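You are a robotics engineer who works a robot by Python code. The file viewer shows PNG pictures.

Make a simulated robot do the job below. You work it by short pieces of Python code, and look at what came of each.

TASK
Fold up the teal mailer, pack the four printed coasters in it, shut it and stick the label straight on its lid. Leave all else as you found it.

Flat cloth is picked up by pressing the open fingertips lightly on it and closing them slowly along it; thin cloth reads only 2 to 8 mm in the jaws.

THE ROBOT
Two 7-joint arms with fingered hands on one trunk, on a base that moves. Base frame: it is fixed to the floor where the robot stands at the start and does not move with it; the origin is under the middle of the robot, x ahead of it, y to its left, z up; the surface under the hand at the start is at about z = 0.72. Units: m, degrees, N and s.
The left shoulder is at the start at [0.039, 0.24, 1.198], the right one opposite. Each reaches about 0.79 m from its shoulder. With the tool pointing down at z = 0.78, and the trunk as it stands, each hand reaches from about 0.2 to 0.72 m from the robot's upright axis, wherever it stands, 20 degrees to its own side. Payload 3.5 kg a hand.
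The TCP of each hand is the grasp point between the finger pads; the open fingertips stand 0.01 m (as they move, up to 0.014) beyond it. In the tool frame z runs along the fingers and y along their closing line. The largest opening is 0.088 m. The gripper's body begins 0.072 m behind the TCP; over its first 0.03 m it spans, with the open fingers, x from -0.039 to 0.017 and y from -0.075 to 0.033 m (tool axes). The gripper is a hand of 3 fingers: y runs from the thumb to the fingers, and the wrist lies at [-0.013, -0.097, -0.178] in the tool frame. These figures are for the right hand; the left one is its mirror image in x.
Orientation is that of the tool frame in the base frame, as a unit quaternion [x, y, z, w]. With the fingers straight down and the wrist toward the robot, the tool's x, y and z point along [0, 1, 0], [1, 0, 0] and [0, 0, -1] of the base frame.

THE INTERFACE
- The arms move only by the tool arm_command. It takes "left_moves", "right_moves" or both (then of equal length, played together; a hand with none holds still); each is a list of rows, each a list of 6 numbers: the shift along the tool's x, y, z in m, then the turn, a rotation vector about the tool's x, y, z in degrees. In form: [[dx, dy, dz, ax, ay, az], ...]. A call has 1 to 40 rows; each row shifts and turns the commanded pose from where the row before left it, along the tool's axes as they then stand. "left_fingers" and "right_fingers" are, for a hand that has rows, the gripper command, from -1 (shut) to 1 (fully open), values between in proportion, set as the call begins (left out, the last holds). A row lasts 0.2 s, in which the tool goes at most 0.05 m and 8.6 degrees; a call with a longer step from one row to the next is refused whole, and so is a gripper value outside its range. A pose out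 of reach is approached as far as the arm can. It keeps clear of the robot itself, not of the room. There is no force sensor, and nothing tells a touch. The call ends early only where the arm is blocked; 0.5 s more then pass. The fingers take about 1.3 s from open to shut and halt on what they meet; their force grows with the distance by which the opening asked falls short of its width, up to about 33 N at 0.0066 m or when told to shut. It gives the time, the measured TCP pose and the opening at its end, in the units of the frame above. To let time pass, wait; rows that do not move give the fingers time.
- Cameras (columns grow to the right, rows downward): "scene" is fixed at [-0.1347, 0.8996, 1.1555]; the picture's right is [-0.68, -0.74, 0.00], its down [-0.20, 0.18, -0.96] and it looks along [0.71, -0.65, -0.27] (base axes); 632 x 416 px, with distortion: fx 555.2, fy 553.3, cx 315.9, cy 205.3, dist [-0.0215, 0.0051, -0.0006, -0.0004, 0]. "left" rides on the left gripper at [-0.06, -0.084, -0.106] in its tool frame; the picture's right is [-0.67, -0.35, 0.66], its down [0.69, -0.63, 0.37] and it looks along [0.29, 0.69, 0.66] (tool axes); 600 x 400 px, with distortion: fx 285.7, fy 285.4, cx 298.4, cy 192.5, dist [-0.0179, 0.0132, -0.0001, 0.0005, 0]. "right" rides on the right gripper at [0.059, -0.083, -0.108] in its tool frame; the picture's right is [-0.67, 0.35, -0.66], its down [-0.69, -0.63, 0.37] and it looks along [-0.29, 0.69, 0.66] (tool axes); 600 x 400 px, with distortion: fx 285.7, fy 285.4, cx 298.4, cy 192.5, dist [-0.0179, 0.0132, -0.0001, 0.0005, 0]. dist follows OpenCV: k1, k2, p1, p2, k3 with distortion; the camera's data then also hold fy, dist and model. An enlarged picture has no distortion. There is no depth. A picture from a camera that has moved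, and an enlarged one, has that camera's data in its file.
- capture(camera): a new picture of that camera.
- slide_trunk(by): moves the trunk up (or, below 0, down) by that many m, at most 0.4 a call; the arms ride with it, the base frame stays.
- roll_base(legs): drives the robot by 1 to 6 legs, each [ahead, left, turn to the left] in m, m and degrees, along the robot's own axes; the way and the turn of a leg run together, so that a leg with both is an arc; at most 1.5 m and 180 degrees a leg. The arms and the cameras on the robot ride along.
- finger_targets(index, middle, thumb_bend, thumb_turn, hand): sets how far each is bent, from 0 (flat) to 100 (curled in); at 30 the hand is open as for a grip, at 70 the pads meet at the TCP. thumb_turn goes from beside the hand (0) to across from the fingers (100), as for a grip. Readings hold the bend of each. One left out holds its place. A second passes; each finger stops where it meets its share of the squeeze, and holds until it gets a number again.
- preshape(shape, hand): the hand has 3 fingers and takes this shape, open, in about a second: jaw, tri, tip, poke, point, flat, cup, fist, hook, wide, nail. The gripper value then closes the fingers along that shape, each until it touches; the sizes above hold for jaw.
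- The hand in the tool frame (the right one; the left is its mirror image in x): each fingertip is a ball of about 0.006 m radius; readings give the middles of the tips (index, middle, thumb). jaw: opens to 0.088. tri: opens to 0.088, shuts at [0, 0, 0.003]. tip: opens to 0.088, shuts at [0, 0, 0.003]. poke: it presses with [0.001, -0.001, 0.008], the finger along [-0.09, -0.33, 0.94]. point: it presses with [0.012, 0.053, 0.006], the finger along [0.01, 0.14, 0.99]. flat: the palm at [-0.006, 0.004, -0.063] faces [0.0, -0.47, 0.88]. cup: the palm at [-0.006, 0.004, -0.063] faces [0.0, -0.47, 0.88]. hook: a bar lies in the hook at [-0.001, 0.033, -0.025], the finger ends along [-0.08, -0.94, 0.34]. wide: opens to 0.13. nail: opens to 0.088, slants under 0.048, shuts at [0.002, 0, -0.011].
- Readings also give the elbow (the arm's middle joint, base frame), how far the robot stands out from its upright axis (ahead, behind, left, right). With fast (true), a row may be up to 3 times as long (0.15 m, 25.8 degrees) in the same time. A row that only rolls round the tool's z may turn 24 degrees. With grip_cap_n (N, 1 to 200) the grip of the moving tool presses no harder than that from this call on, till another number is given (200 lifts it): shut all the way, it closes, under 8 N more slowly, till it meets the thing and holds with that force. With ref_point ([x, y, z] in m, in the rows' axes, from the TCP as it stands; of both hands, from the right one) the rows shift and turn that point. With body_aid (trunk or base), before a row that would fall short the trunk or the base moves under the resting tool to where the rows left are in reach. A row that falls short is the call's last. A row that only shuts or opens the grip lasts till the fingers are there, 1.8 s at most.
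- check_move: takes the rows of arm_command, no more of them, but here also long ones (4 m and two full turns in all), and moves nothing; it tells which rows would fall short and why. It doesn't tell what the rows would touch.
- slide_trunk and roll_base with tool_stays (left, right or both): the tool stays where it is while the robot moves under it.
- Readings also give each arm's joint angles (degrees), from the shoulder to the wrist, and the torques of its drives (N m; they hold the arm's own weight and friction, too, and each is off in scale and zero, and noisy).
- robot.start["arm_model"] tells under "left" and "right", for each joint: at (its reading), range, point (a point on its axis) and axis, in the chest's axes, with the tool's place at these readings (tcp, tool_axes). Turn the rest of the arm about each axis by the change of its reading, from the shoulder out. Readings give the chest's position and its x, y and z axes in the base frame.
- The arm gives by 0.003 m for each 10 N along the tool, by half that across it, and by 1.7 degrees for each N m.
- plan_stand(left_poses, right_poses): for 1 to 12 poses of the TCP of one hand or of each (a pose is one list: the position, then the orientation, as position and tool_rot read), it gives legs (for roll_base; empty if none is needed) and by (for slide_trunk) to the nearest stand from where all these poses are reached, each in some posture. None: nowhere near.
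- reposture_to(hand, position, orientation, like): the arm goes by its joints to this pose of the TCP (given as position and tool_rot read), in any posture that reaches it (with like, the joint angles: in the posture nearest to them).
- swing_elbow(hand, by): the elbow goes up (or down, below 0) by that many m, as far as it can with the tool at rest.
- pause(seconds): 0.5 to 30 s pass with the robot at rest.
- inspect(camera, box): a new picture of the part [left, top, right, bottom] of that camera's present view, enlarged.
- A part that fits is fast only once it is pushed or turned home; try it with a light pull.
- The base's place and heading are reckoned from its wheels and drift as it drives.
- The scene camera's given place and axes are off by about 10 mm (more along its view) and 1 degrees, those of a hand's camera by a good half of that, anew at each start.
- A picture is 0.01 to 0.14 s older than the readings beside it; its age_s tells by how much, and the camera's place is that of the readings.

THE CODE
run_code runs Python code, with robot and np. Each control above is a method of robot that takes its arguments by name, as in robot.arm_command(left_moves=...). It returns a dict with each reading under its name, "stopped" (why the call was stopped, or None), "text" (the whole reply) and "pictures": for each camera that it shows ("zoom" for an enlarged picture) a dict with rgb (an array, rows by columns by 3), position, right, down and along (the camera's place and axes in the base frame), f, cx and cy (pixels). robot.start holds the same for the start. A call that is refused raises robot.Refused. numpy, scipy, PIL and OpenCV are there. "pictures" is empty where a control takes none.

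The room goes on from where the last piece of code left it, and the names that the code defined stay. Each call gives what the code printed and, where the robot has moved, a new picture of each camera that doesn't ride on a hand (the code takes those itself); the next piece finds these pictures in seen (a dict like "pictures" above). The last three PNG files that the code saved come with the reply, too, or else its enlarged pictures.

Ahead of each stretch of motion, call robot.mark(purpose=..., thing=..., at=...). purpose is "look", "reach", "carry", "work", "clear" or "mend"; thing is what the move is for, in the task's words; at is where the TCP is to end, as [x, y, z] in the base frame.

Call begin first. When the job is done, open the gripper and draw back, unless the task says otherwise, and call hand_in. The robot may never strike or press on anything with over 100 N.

Request:
begin()

```text
The code runs in /workdir/runs/start0.
time: 0.0
left_position: [0.449, 0.3683, 0.9205]
left_tool_rot: [0.707, 0.707, -0.001, 0.0]
left_finger_gap: 0.0878
left_shape: jaw
left_bend: [30.0, 30.0, 30.0, 97.0]
left_fingertips: [[-0.0045, 0.0492, 0.0025], [0.0081, 0.05, 0.0028], [0.0003, -0.05, 0.001]]
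left_joint angles: [9.5, 52.7, -0.2, 117.5, 68.9, -91.1, 52.1]
left_joint torques: [7.07, 5.59, 5.81, 2.11, -0.04, 0.23, 0.01]
left_elbow: [0.0921, 0.4755, 1.0185]
right_position: [0.4584, -0.0885, 1.0251]
right_tool_rot: [0.708, 0.707, 0.0, -0.001]
right_finger_gap: 0.0874
right_shape: jaw
right_bend: [30.0, 30.0, 30.0, 97.0]
right_fingertips: [[0.0052, 0.0492, 0.0014], [-0.0093, 0.0494, 0.0028], [-0.0001, -0.0498, 0.0007]]
right_joint angles: [38.4, -9.2, -9.4, 121.1, 91.7, 161.9, 119.3]
right_joint torques: [8.84, -1.71, -0.43, 3.05, 0.05, -0.08, 0.03]
right_elbow: [0.2164, -0.1633, 0.9596]
trunk travel left (down, up): [-0.276, 0.179]
robot x, y, heading: [0.0009, 0.0004, -0.0]
stands out: [0.522, 0.23, 0.556, 0.309]
chest position: [-0.001, 0.0009, 1.1999]
chest axes: [[0.9961, -0.0001, -0.088], [0.0, 1.0, -0.0014], [0.088, 0.0014, 0.9961]]
at 0 s; pictures: scene
```

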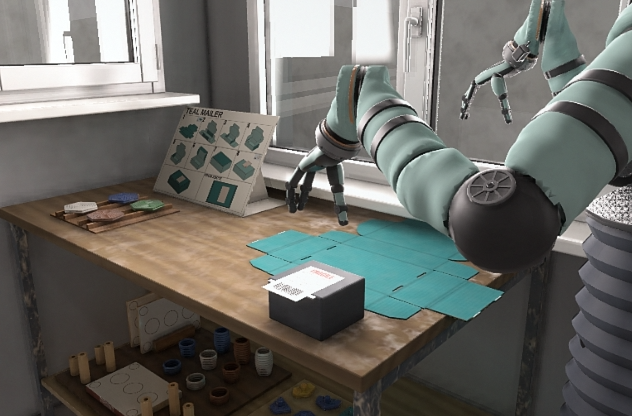

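```python
from PIL import Image
import cv2, json
def save(p,name):
    Image.fromarray(p['rgb']).save(name)
print(robot.start.keys())
L=robot.capture(camera='left'); R=robot.capture(camera='right')
print(L['text'])
print({k:v for k,v in L['pictures']['left'].items() if k!='rgb'})
save(L['pictures']['left'],'l.png'); save(R['pictures']['right'],'r.png')
z=robot.inspect(camera='scene',box=[150,100,290,220])
print({k:v for k,v in z['pictures']['zoom'].items() if k!='rgb'})
save(z['pictures']['zoom'],'z.png')
print(robot.start['arm_model'])
```

```text
dict_keys(['stopped', 'text', 'time', 'left_position', 'left_tool_rot', 'left_finger_gap', 'left_shape', 'left_bend', 'left_fingertips', 'left_joint angles', 'left_joint torques', 'left_elbow', 'right_position', 'right_tool_rot', 'right_finger_gap', 'right_shape', 'right_bend', 'right_fingertips', 'right_joint angles', 'right_joint torques', 'right_elbow', 'trunk travel left (down, up)', 'robot x, y, heading', 'stands out', 'chest position', 'chest axes', 'pictures', 'arm_model'])
taken
{'position': array([0.3654, 0.3082, 1.0267]), 'right': array([-0.3492, -0.6707, -0.6544]), 'down': array([-0.6309,  0.6846, -0.365 ]), 'along': array([ 0.6928,  0.2854, -0.6622]), 'f': 285.7, 'cx': 298.4, 'cy': 192.5, 'fy': 285.4, 'dist': array([-0.0179,  0.0132, -0.0001,  0.0005,  0.    ]), 'model': 'radial', 'age_s': 0.118}
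{'position': array([-0.1347,  0.8996,  1.1555]), 'right': array([-0.6773, -0.7357,  0.    ]), 'down': array([-0.1964,  0.1809, -0.9637]), 'along': array([ 0.709 , -0.6527, -0.267 ]), 'f': 1909.2, 'cx': 646.2, 'cy': 363.9, 'age_s': 0.086}
{'left': {'at': [9.54, 52.7, -0.19, 117.5, 68.86, -91.09, 52.05], 'range': [[-66.0, 170.0], [-23.0, 147.0], [-147.0, 147.0], [2.0, 144.0], [-164.0, 164.0], [-164.0, 164.0], [-172.0, 172.0]], 'point': [[0.0374, 0.1713, 0.0013], [0.0407, 0.2386, 0.0016], [0.053, 0.3103, -0.052], [0.1101, 0.476, -0.1726], [0.201, 0.4579, -0.1479], [0.3589, 0.378, -0.0673], [0.3957, 0.378, -0.1082]], 'axis': [[0.0007, -0.9549, -0.2969], [0.9858, -0.0491, 0.1603], [-0.136, -0.793, 0.5938], [0.0948, -0.6071, -0.789], [-0.8119, 0.4115, -0.4141], [-0.8417, -0.5328, -0.087], [-0.67, -0.0015, 0.7423]], 'slides': [False, False, False, False, False, False, False], 'tcp': [0.4711, 0.3656, -0.2359], 'tool_axes': [[-0.0005, 1.0, 0.0015], [0.9961, 0.0004, 0.0884], [0.0884, 0.0015, -0.9961]]}, 'right': {'at': [38.43, -9.22, -9.36, 121.06, 91.66, 161.87, 119.26], 'range': [[-66.0, 170.0], [-23.0, 147.0], [-147.0, 147.0], [2.0, 144.0], [-164.0, 164.0], [-164.0, 164.0], [-172.0, 172.0]], 'point': [[0.0374, -0.1747, 0.0008], [0.0498, -0.2408, 0.0048], [0.1002, -0.2211, -0.0674], [0.2389, -0.1652, -0.2188], [0.2942, -0.1388, -0.145], [0.3592, -0.1047, 0.035], [0.3961, -0.1045, -0.0058]], 'axis': [[-0.0005, -0.9558, 0.2942], [-0.7821, -0.183, -0.5957], [0.5584, 0.2187, -0.8002], [0.4002, -0.916, 0.0289], [0.3345, 0.1754, 0.926], [0.8957, 0.4231, 0.1365], [0.6704, 0.0023, -0.742]], 'slides': [False, False, False, False, False, False, False], 'tcp': [0.4715, -0.0915, -0.1335], 'tool_axes': [[-0.0004, 1.0, 0.0028], [0.9961, 0.0001, 0.0888], [0.0888, 0.0028, -0.996]]}}
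at 0 s; pictures: l.png, r.png, z.png
```

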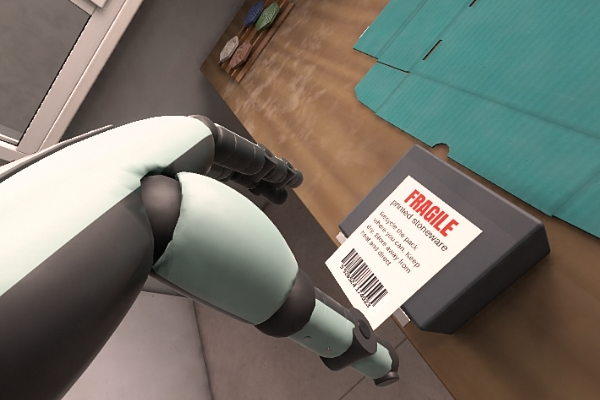

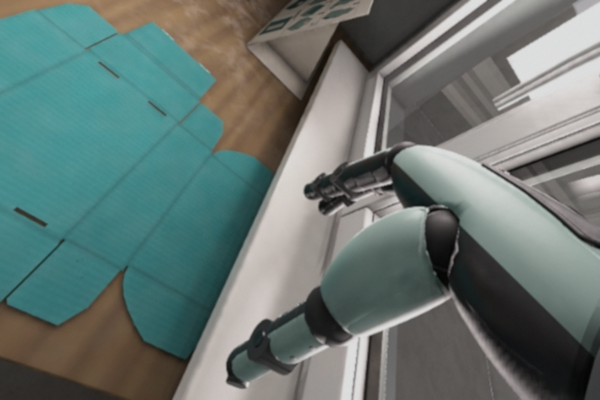

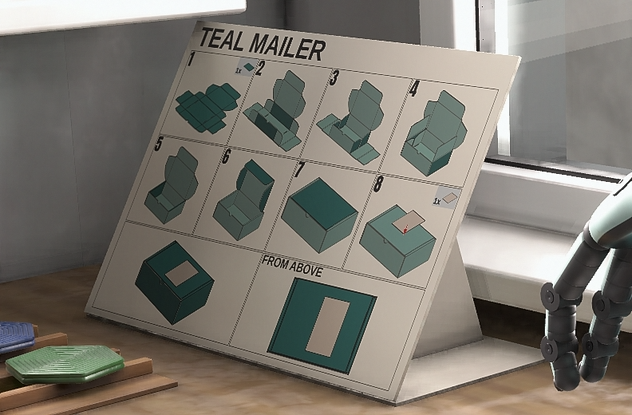

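```python
def zoom(cam,box,name):
    z=robot.inspect(camera=cam,box=box)['pictures']['zoom']; save(z,name); return z
z1=zoom('scene',[170,108,240,154],'z1.png')
z2=zoom('scene',[212,110,282,156],'z2.png')
z3=zoom('scene',[165,135,235,181],'z3.png')
```

```text
at 0 s; pictures: z1.png, z2.png, z3.png
```

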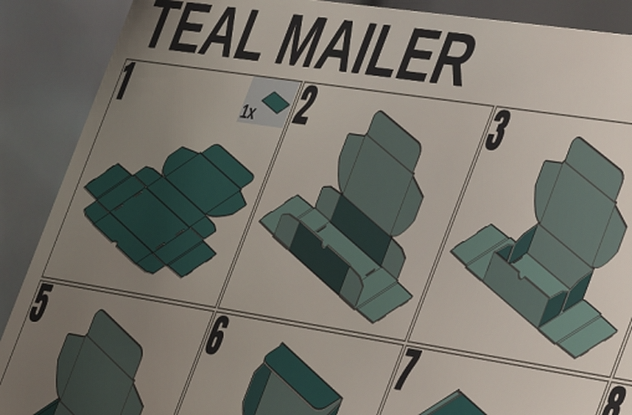

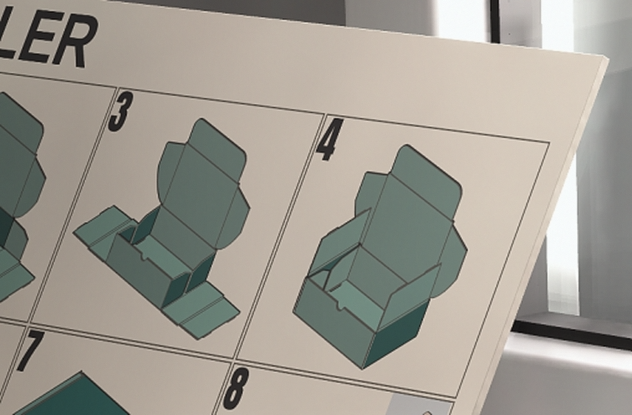

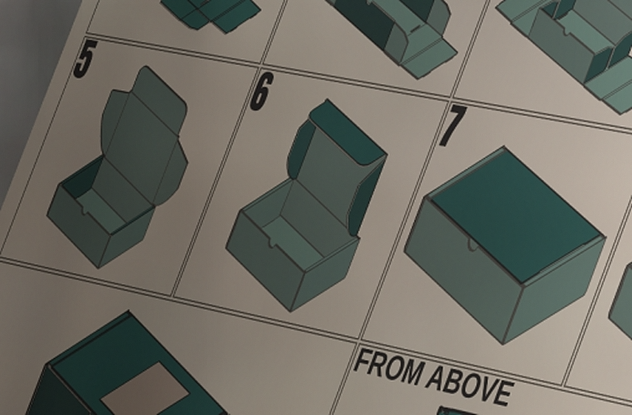

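```python
z4=zoom('scene',[195,140,275,215],'z1.png')
z5=zoom('scene',[40,170,190,250],'z2.png')
z6=zoom('scene',[235,200,515,350],'z3.png')
```

```text
at 0 s; pictures: z1.png, z2.png, z3.png
```

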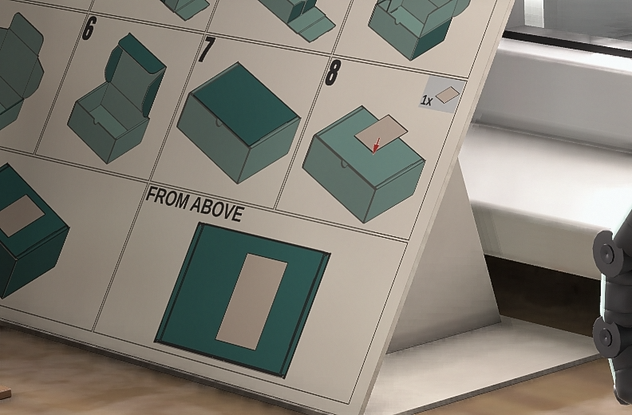

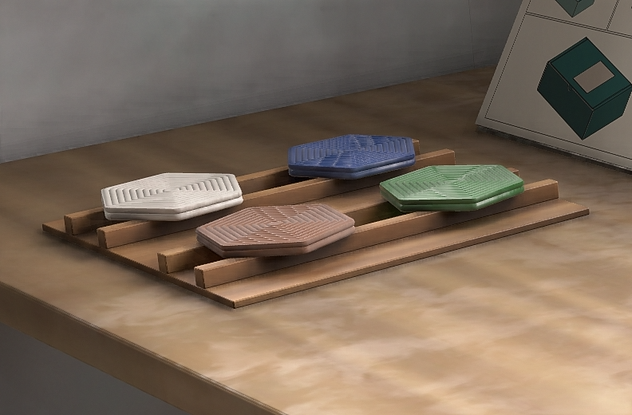

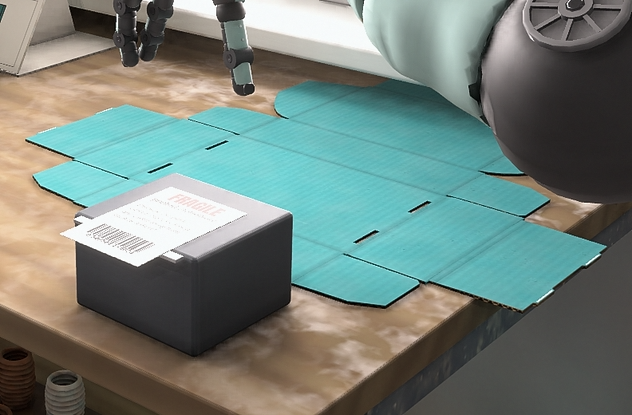

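```python
from scipy.spatial.transform import Rotation as Rot
def proj(p,P):
    P=np.asarray(P,float); d=P-p['position']
    x=d@p['right']; y=d@p['down']; z=d@p['along']
    z=np.where(z>1e-4,z,np.nan)
    a=x/z;b=y/z
    if p.get('dist') is not None:
        k1,k2,p1,p2,k3=p['dist']; r2=a*a+b*b; s=1+k1*r2+k2*r2**2+k3*r2**3
        a,b=a*s+2*p1*a*b+p2*(r2+2*a*a), b*s+p1*(r2+2*b*b)+2*p2*a*b
    return np.stack([p['f']*a+p['cx'],p.get('fy',p['f'])*b+p['cy']],-1)
def ray(p,u,v):
    a=(u-p['cx'])/p['f']; b=(v-p['cy'])/p.get('fy',p['f'])
    if p.get('dist') is not None:
        q=cv2.undistortPoints(np.array([[[a,b]]],float),np.eye(3),np.array(p['dist'],float))[0,0]; a,b=q
    d=a*p['right']+b*p['down']+p['along']; return d/np.linalg.norm(d)
def hit(p,u,v,z):
    d=ray(p,u,v); return p['position']+d*(z-p['position'][2])/d[2]
def tri(obs):
    A=np.zeros((3,3));b=np.zeros(3)
    for p,u,v in obs:
        d=ray(p,u,v);M=np.eye(3)-np.outer(d,d);A+=M;b+=M@p['position']
    X=np.linalg.solve(A,b)
    return X,[np.round(proj(p,X)-[u,v],1) for p,u,v in obs]
def ortho(p,z,x0,x1,y0,y1,res=0.001,grid=0.05):
    xs=np.arange(x1,x0,-res); ys=np.arange(y1,y0,-res)
    X,Y=np.meshgrid(xs,ys,indexing='ij')
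    uv=np.nan_to_num(proj(p,np.stack([X,Y,np.full_like(X,z)],-1)),nan=-1).astype(np.float32)
    im=cv2.remap(p['rgb'],uv[...,0],uv[...,1],cv2.INTER_CUBIC)
    if grid:
        for x in np.arange(np.ceil(x0/grid)*grid,x1,grid):
            r=int(round((x1-x)/res)); cv2.line(im,(0,r),(12,r),(255,255,0),1); cv2.putText(im,'%.2f'%x,(14,r+4),0,0.35,(255,255,0),1)
            for y in np.arange(np.ceil(y0/grid)*grid,y1,grid):
                c=int(round((y1-y)/res)); cv2.circle(im,(c,r),1,(255,255,0),-1)
        for y in np.arange(np.ceil(y0/grid)*grid,y1,grid):
            c=int(round((y1-y)/res)); cv2.putText(im,'%.2f'%y,(c-14,10),0,0.35,(255,255,0),1)
    return im
S0=robot.capture(camera='scene')['pictures']['scene']; L0=L['pictures']['left']; R0=R['pictures']['right']
for n,p in [('s',S0),('l',L0),('r',R0)]:
    Image.fromarray(ortho(p,0.722,0.15,1.15,-0.35,0.65)).save('o%s.png'%n)
```

```text
at 0 s; pictures: os.png, ol.png, or.png
```

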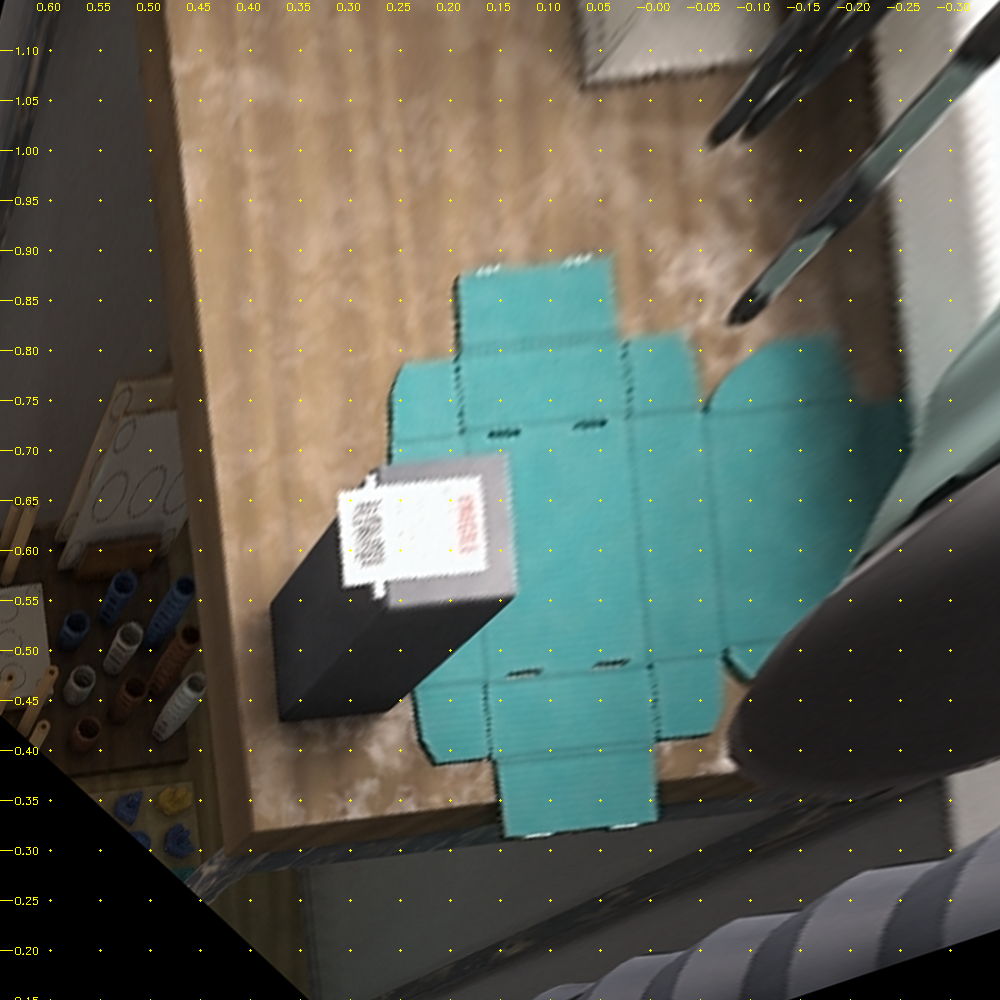

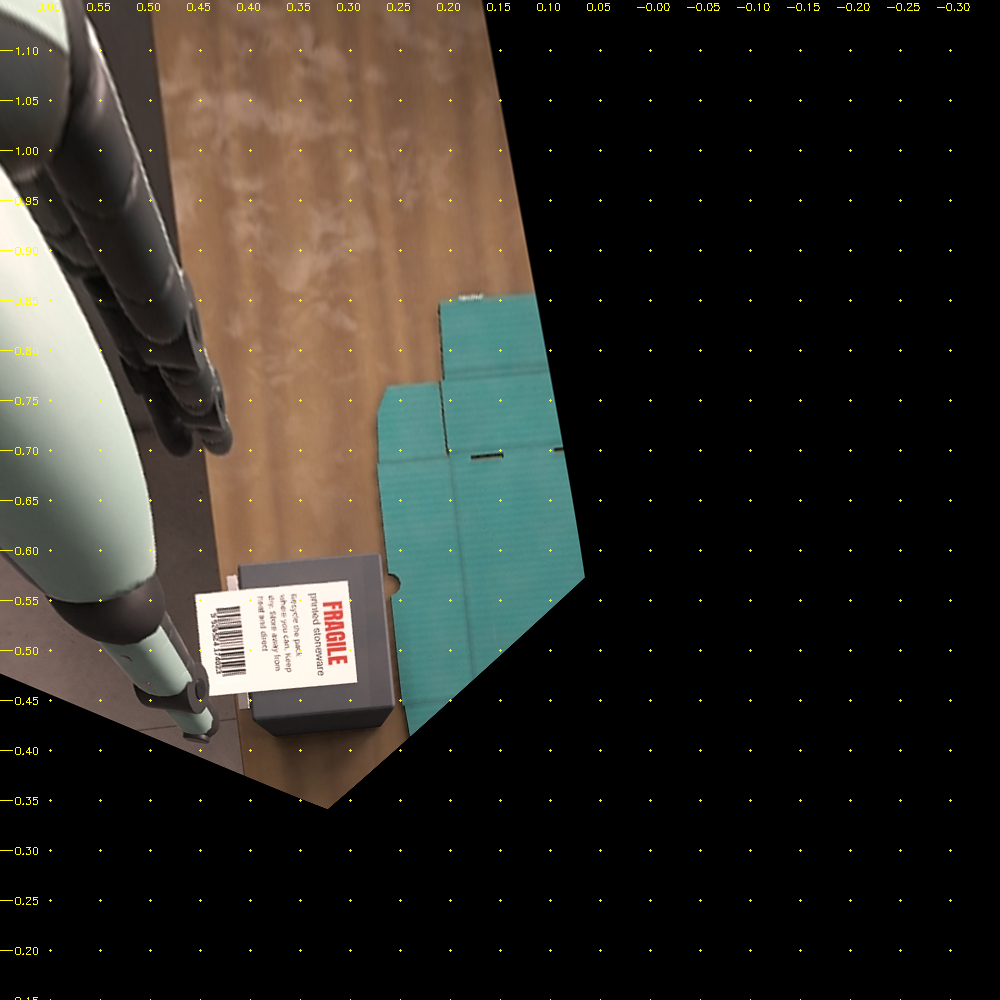

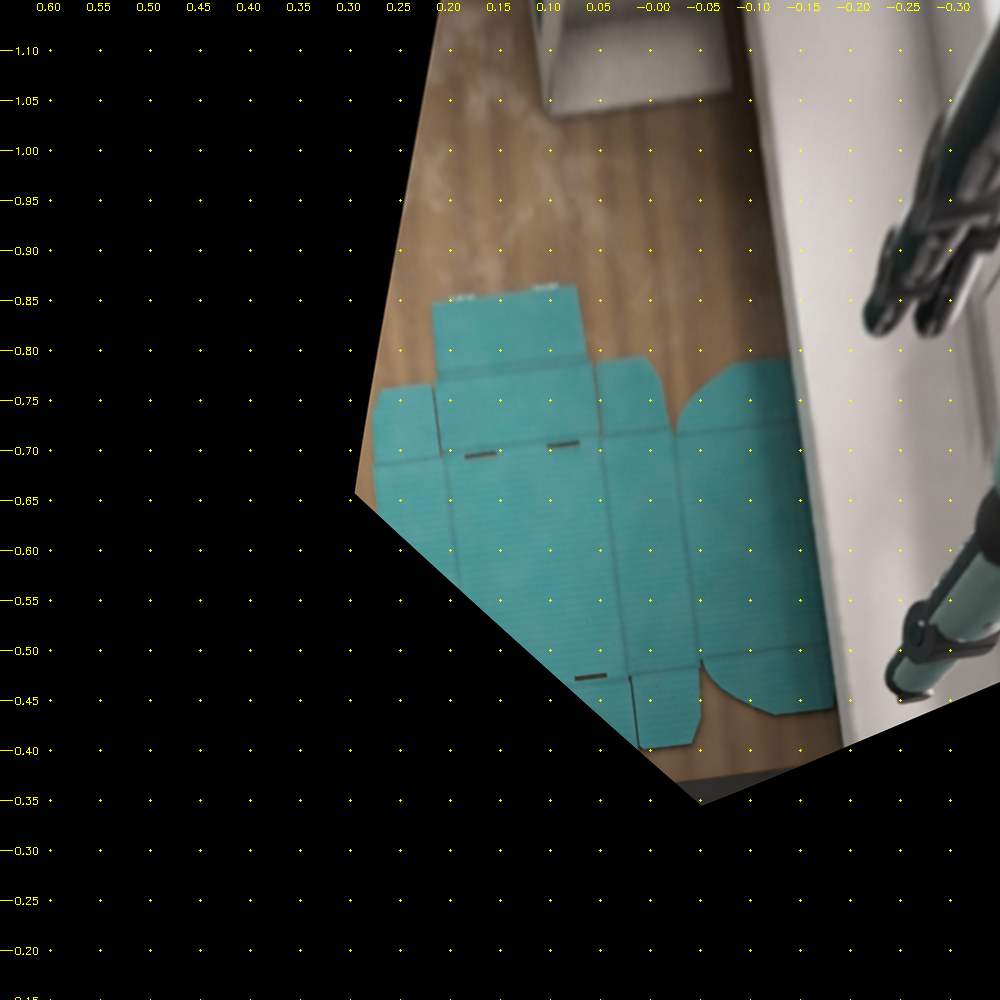

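```python
za=zoom('scene',[385,265,505,340],'z1.png')
zb=zoom('scene',[240,220,345,290],'z2.png')
zc=zoom('scene',[335,190,455,270],'z3.png')
```

```text
at 0 s; pictures: z1.png, z2.png, z3.png
```

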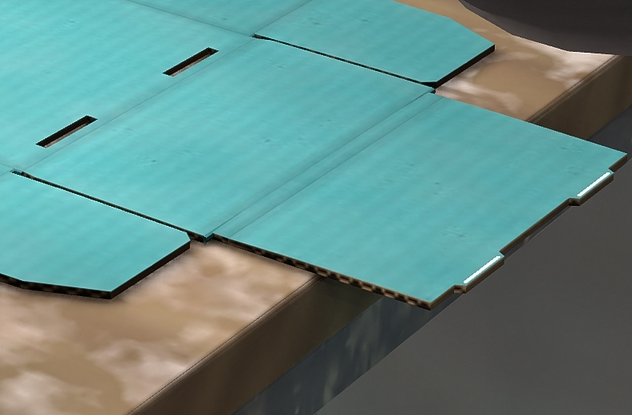

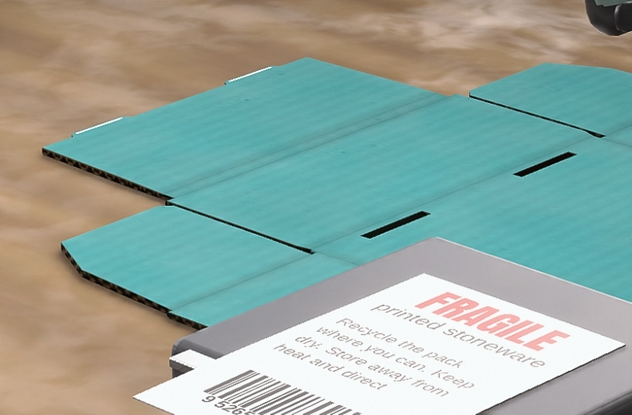

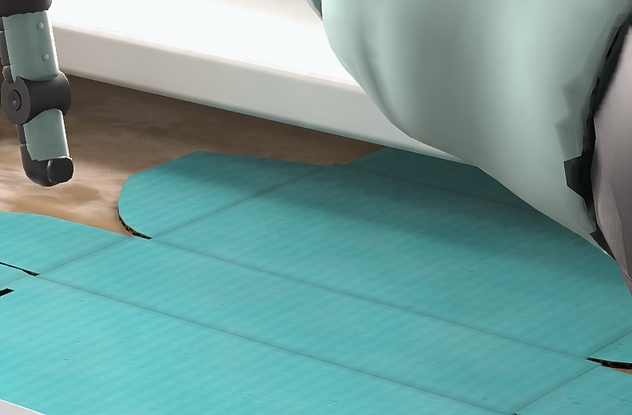

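```python
zd=zoom('left',[330,0,600,180],'z1.png')
ze=zoom('left',[300,130,570,340],'z2.png')
zf=zoom('scene',[255,250,385,345],'z3.png')
```

```text
at 0 s; pictures: z1.png, z2.png, z3.png
```

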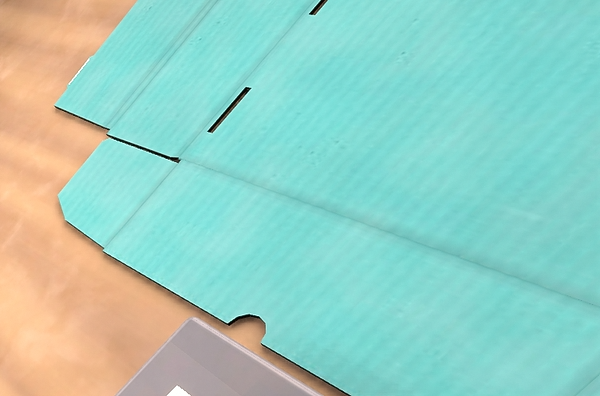

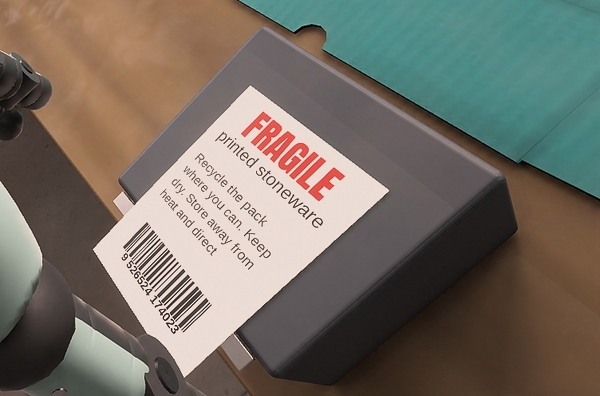

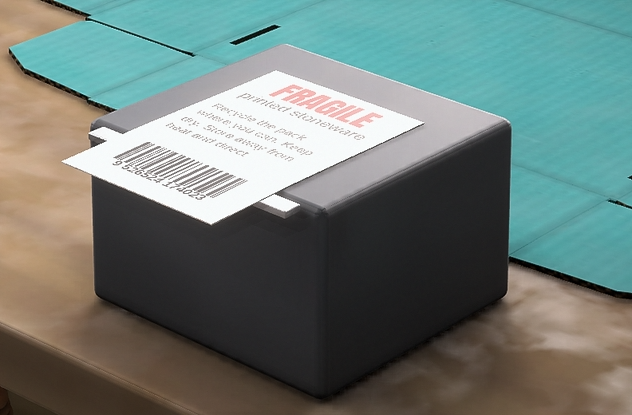

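```python
zg=zoom('right',[0,0,270,180],'z1.png')
zh=zoom('right',[0,180,330,400],'z2.png')
zi=zoom('right',[200,0,410,140],'z3.png')
```

```text
at 0 s; pictures: z1.png, z2.png, z3.png
```

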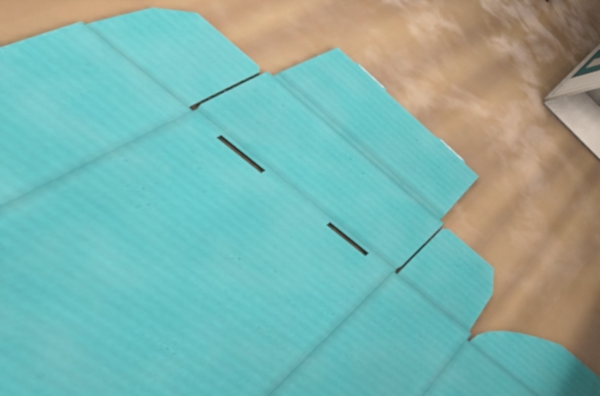

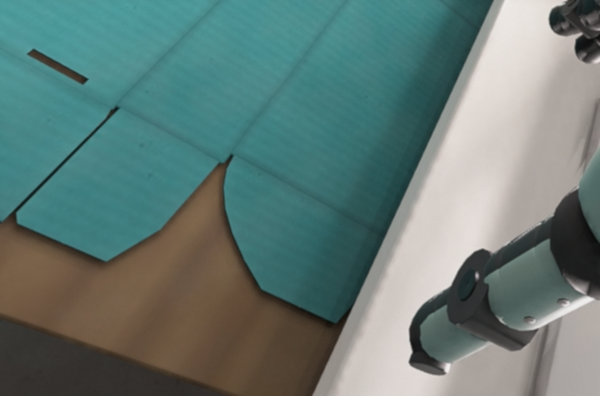

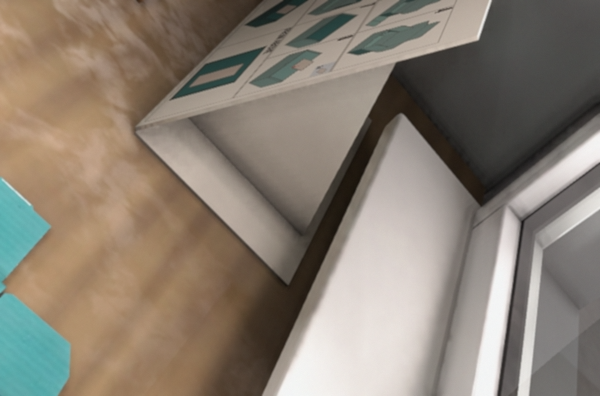

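```python
zj=zoom('scene',[270,170,376,240],'z1.png')
zk=zoom('scene',[440,65,546,135],'z2.png')
zl=zoom('scene',[480,200,632,300],'z3.png')
st=robot.start
for h in ['left','right']:
    Rm=Rot.from_quat(st[h+'_tool_rot']); 
    T=Rm.apply(st[h+'_fingertips'])+st[h+'_position']
    print(T, proj(zj if h=='left' else zk,T))
```

```text
[[0.49819642 0.36379642 0.91793678]
 [0.49899598 0.37639598 0.91761783]
 [0.39899864 0.36859864 0.9195703 ]] [[142.78236163 238.43482022]
 [103.97012949 248.01847602]
 [395.32030247 319.30873046]]
[[ 0.50760528 -0.08336752  1.02363776]
 [ 0.50778279 -0.09786579  1.022217  ]
 [ 0.40859897 -0.08852867  1.0244703 ]] [[101.85909614 320.19358841]
 [124.68670548 320.96032136]
 [370.55594529 342.2997767 ]]
at 0 s; pictures: z1.png, z2.png, z3.png
```

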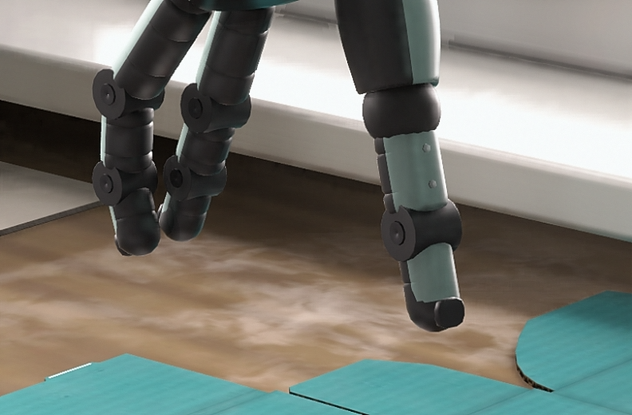

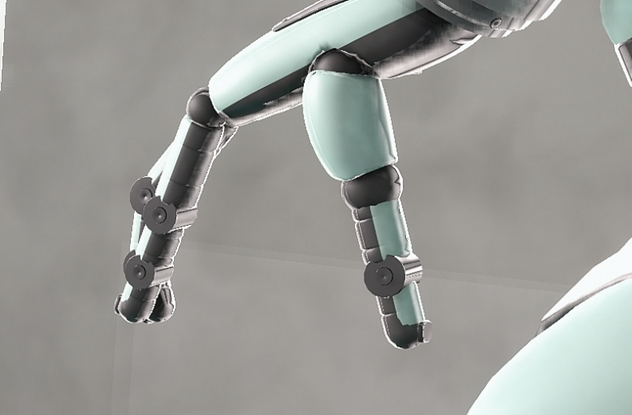

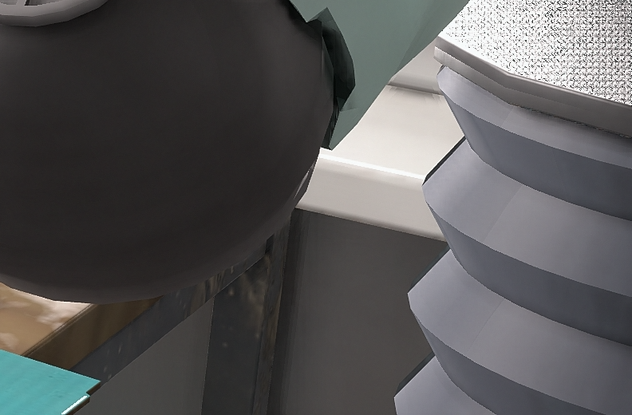

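```python
zm=zoom('left',[220,130,420,400],'z1.png')
zn=zoom('right',[200,140,400,400],'z2.png')
for h,z in [('left',zm),('right',zn)]:
    Rm=Rot.from_quat(st[h+'_tool_rot']); 
    T=Rm.apply(st[h+'_fingertips'])+st[h+'_position']
    uv=proj(z,T); im=z['rgb'].copy()
    for (u,v),t in zip(uv,T):
        r=0.006*z['f']/np.linalg.norm(t-z['position'])
        cv2.circle(im,(int(u),int(v)),int(r),(255,0,0),1)
    Image.fromarray(cv2.resize(im,None,fx=2,fy=2)).save('t_%s.png'%h); print(uv,im.shape)
```

```text
[[239.53214463  77.37888877]
 [220.98156184  96.30259504]
 [335.05847282 312.40645316]] (396, 600, 3)
[[323.54370977  63.52144587]
 [343.70510818  88.45391823]
 [219.01410481 312.04012492]] (396, 600, 3)
at 0 s; pictures: z2.png, t_left.png, t_right.png
```

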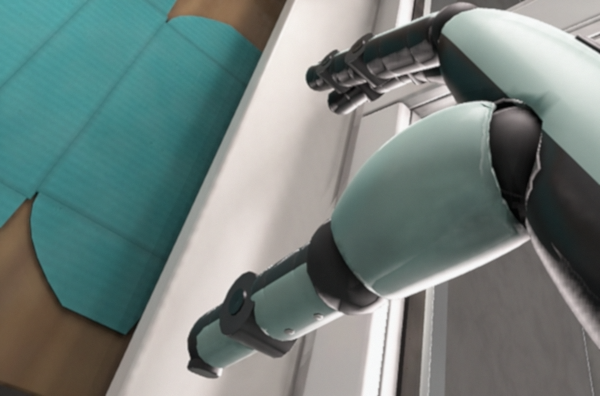

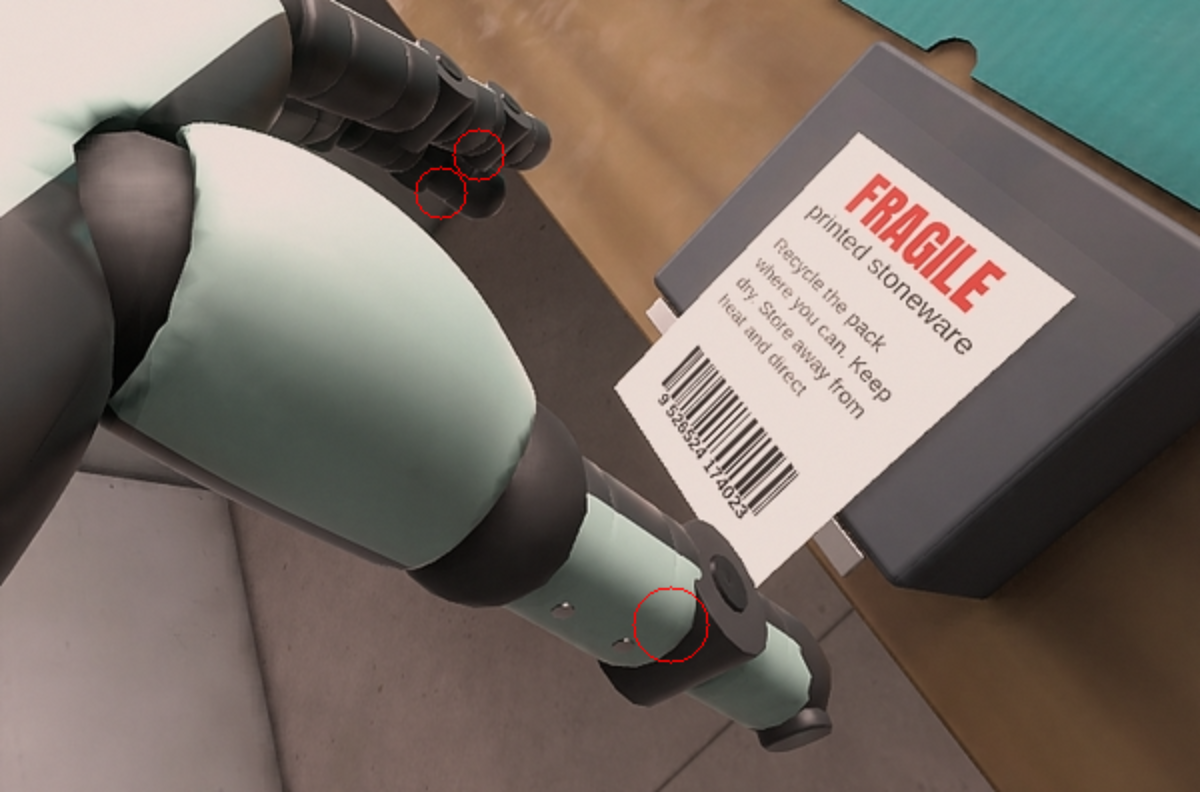

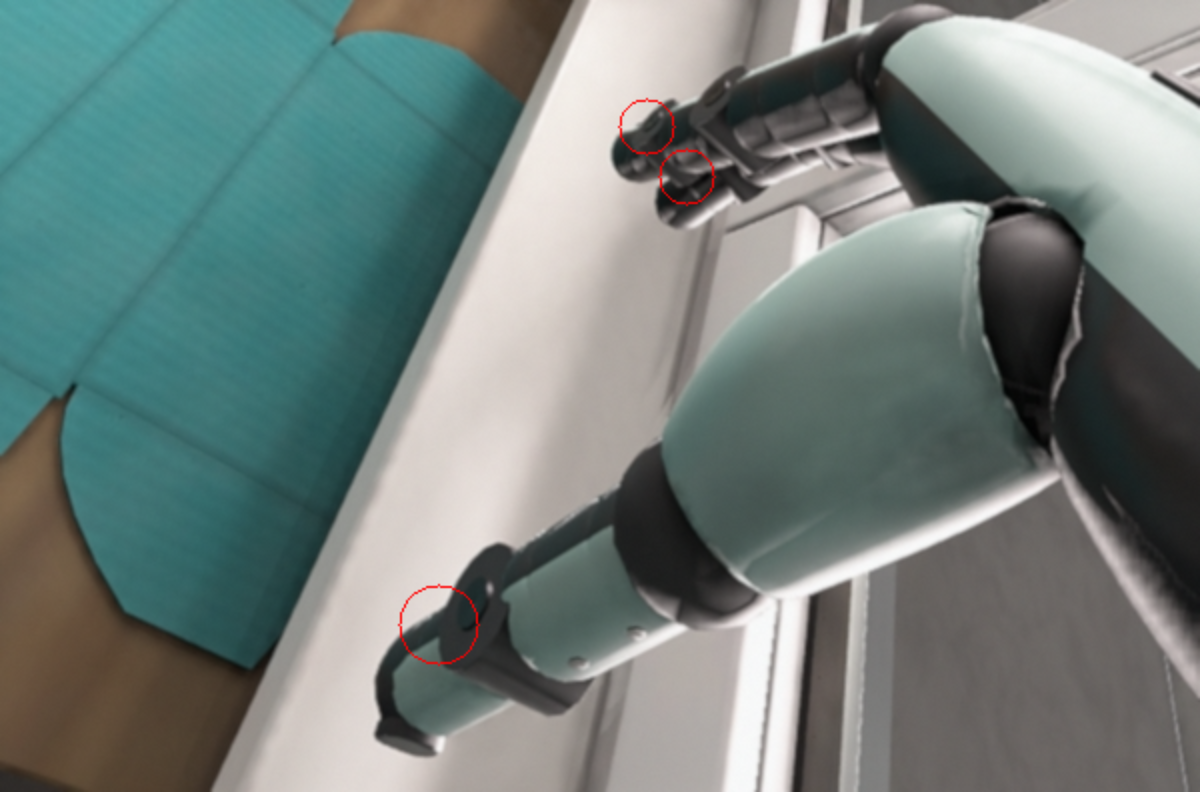

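```python
from scipy.optimize import least_squares
CORR={c:np.zeros(6) for c in ['scene','left','right']}
def corr(p,cam,c=None):
    c=CORR[cam] if c is None else c
    M=np.stack([p['right'],p['down'],p['along']],1)
    U,_,Vt=np.linalg.svd(M); M=U@Vt
    q=dict(p); q['position']=p['position']+M@c[:3]
    M2=M@Rot.from_rotvec(c[3:]).as_matrix()
    q['right'],q['down'],q['along']=M2.T
    return q
def tips(st,h):
    return Rot.from_quat(st[h+'_tool_rot']).apply(st[h+'_fingertips'])+st[h+'_position']
OBS=[] # (name, cam, pic, u, v, sigma)
KNOWN={}
for h in ['left','right']:
    for n,t in zip('imt',tips(st,h)): KNOWN[h+n+'0']=t
def ob(n,cam,p,u,v,s=1.5): OBS.append((n,cam,p,u,v,s))
ob('lefti0','scene',zj,181,223,3);ob('leftm0','scene',zj,138,235,3);ob('leftt0','scene',zj,428,311,3)
ob('righti0','scene',zk,131,305,3);ob('rightm0','scene',zk,158,305,3);ob('rightt0','scene',zk,402,332,3)
ob('lefti0','left',zm,261,71,3);ob('leftm0','left',zm,239,96,3);ob('leftt0','left',zm,393,342,6)
ob('righti0','right',zn,320,77,3);ob('rightm0','right',zn,341,101,3);ob('rightt0','right',zn,207,346,6)
ob('b_sff','scene',zb,397,225);ob('b_sff','left',zd,229,109);ob('b_sff','right',zg,241,154)
ob('b_sfb','scene',zb,545,165);ob('b_sfb','right',zg,348,239)
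ob('b_snb','scene',za,191,62);ob('b_snb','right',zh,57,66)
ob('b_iff','scene',zb,42,150,3);ob('b_iff','left',zd,55,106,2);ob('b_iff','right',zg,337,48,2)
ob('b_ifb','scene',zb,308,58,3);ob('b_ifb','right',zg,479,177,2)
ob('b_e1','scene',zb,62,241,3);ob('b_e1','left',zd,58,195,2);ob('b_e1','right',zg,197,13,2)
ob('b_e2','scene',zb,82,272,3);ob('b_e2','left',zd,66,220,2);ob('b_e2','right',zg,154,8,2)
ob('b_e3','scene',za,495,46,3);ob('b_e3','right',zh,107,261,2)
ob('b_w1','scene',zc,195,151,4);ob('b_w1','right',zn,225,25,4)
ob('lab1','scene',zf,272,70);ob('lab1','left',ze,250,86)
ob('lab2','scene',zf,424,121);ob('lab2','left',ze,389,190)
ob('lab3','scene',zf,211,224);ob('lab3','left',ze,184,378,2)
ob('lab4','scene',zf,62,161);ob('lab4','left',ze,93,249)
ob('card1','scene',z,0,0,1e6) if False else None
ob('cardb','scene',z4,345,415,1e6) if False else None
def ba(verbose=True):
    names=sorted({o[0] for o in OBS if o[0] not in KNOWN})
    X0=[]
    for n in names:
        oo=[(corr(o[2],o[1]),o[3],o[4]) for o in OBS if o[0]==n]
        X0.append(tri(oo)[0] if len(oo)>1 else hit(*oo[0],0.722))
    cams=['scene','left','right']
    x0=np.r_[np.concatenate([CORR[c] for c in cams]),0.722,np.ravel(X0)]
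    def res(x,show=False):
        r=[]
        for i,c in enumerate(cams):
            s=[.01,.01,.015,.0175,.0175,.0175] if c=='scene' else [.006]*3+[.01]*3
            r+=list(x[6*i:6*i+6]/s)
        P=dict(zip(names,x[19:].reshape(-1,3))); P.update(KNOWN)
        for n,c,p,u,v,s in OBS:
            i=cams.index(c); e=proj(corr(p,c,x[6*i:6*i+6]),P[n])-[u,v]; r+=list(e/s)
            if show and np.abs(e/s).max()>1.3: print('  ',n,c,np.round(e,1))
        for n in names:
            if n.startswith('b_'): r.append((P[n][2]-x[18])/(0.0005 if n[2]=='s' else 0.002))
        return np.array(r)
    s=least_squares(res,x0,x_scale=0.01,loss='soft_l1',f_scale=2)
    res(s.x,verbose)
    for i,c in enumerate(cams): CORR[c]=s.x[6*i:6*i+6].copy(); print(c,np.round(CORR[c][:3]*1000,1),np.round(np.degrees(CORR[c][3:]),2))
    C=np.linalg.inv(s.jac.T@s.jac); print('zplane',s.x[18],np.sqrt(C[18,18]))
    return dict(zip(names,s.x[19:].reshape(-1,3)))
P=ba()
for k,v in P.items(): print(k,np.round(v,4))
```

```text
leftt0 left [-9.4 -4.9]
   b_w1 scene [-3.4 16. ]
   b_w1 right [ 8.  19.4]
scene [-2.3 -7.7 -6.9] [-0.72 -0.45 -0.19]
left [-10.1   0.9  12.3] [ 0.1   0.2  -0.19]
right [ 2.9 -5.9  2.2] [-0.12 -0.35  0.34]
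zplane 0.7233881954658804 0.0017573975085907196
b_e1 [0.7689 0.2734 0.7235]
b_e2 [0.7437 0.2831 0.7225]
b_e3 [ 0.4115 -0.0376  0.7226]
b_ifb [0.8698 0.0757 0.7231]
b_iff [0.8537 0.222  0.7225]
b_sfb [0.7108 0.0899 0.7233]
b_sff [0.7014 0.1734 0.7234]
b_snb [0.4784 0.0642 0.7235]
b_w1 [ 0.7622 -0.0982  0.7307]
lab1 [0.5294 0.3146 0.7965]
lab2 [0.4531 0.3067 0.7974]
lab3 [0.4439 0.4187 0.7947]
lab4 [0.5181 0.4274 0.7959]
at 0 s; pictures: none, as the robot has not moved
```

```python
def ortho2(ps,z,O,yaw,u0,u1,v0,v1,res=0.0005,grid=0.02):
    # rows: u decreasing downward, cols: v decreasing to right
    c,s=np.cos(np.radians(yaw)),np.sin(np.radians(yaw))
    us=np.arange(u1,u0,-res); vs=np.arange(v1,v0,-res)
    U,V=np.meshgrid(us,vs,indexing='ij')
    W=np.stack([O[0]+c*U-s*V,O[1]+s*U+c*V,np.full_like(U,z)],-1)
    im=np.zeros(U.shape+(3,),np.uint8)
    for p in ps:
        uv=np.nan_to_num(proj(p,W),nan=-9).astype(np.float32); H_,W_=p['rgb'].shape[:2]
        m=(uv[...,0]>0)&(uv[...,0]<W_-1)&(uv[...,1]>0)&(uv[...,1]<H_-1)
        a=cv2.remap(p['rgb'],uv[...,0],uv[...,1],cv2.INTER_CUBIC); im[m]=a[m]
    if grid:
        for x in np.arange(np.ceil(u0/grid)*grid,u1,grid):
            r=int(round((u1-x)/res)); cv2.putText(im,'%d'%round(x*1000),(2,r+4),0,0.35,(255,255,0),1)
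            for y in np.arange(np.ceil(v0/grid)*grid,v1,grid):
                cc=int(round((v1-y)/res)); cv2.circle(im,(cc,r),1,(255,0,0),-1)
        for y in np.arange(np.ceil(v0/grid)*grid,v1,grid):
            cc=int(round((v1-y)/res)); cv2.putText(im,'%d'%round(y*1000),(cc-12,10),0,0.35,(255,255,0),1)
    return im
d=P['b_sfb']-P['b_snb']; yaw=np.degrees(np.arctan2(d[1],d[0])); 
d2=P['b_sff']-P['b_sfb']; print(yaw,np.degrees(np.arctan2(d2[1],d2[0]))-90,np.linalg.norm(d),np.linalg.norm(d2))
O=(P['b_sff']+P['b_snb'])/2; print(O)
Image.fromarray(ortho2([corr(p,'right') for p in [R0,zg,zh]],0.7234,O,yaw,-0.3,0.3,-0.36,0.2)).save('o1.png')
Image.fromarray(ortho2([corr(p,'scene') for p in [S0,z6,za,zb,zc]],0.7234,O,yaw,-0.3,0.3,-0.42,0.2)).save('o2.png')
Image.fromarray(ortho2([corr(p,'scene') for p in [S0,z5]],0.7204,O,yaw,-0.4,1.0,-0.5,0.45,res=0.00125,grid=0.05)).save('o3.png')
```

```text
6.323376151952738 6.409806709596793 0.23375306824492098 0.08397801636345371
[0.58991335 0.11879871 0.72342498]
at 0 s; pictures: o1.png, o2.png, o3.png
```

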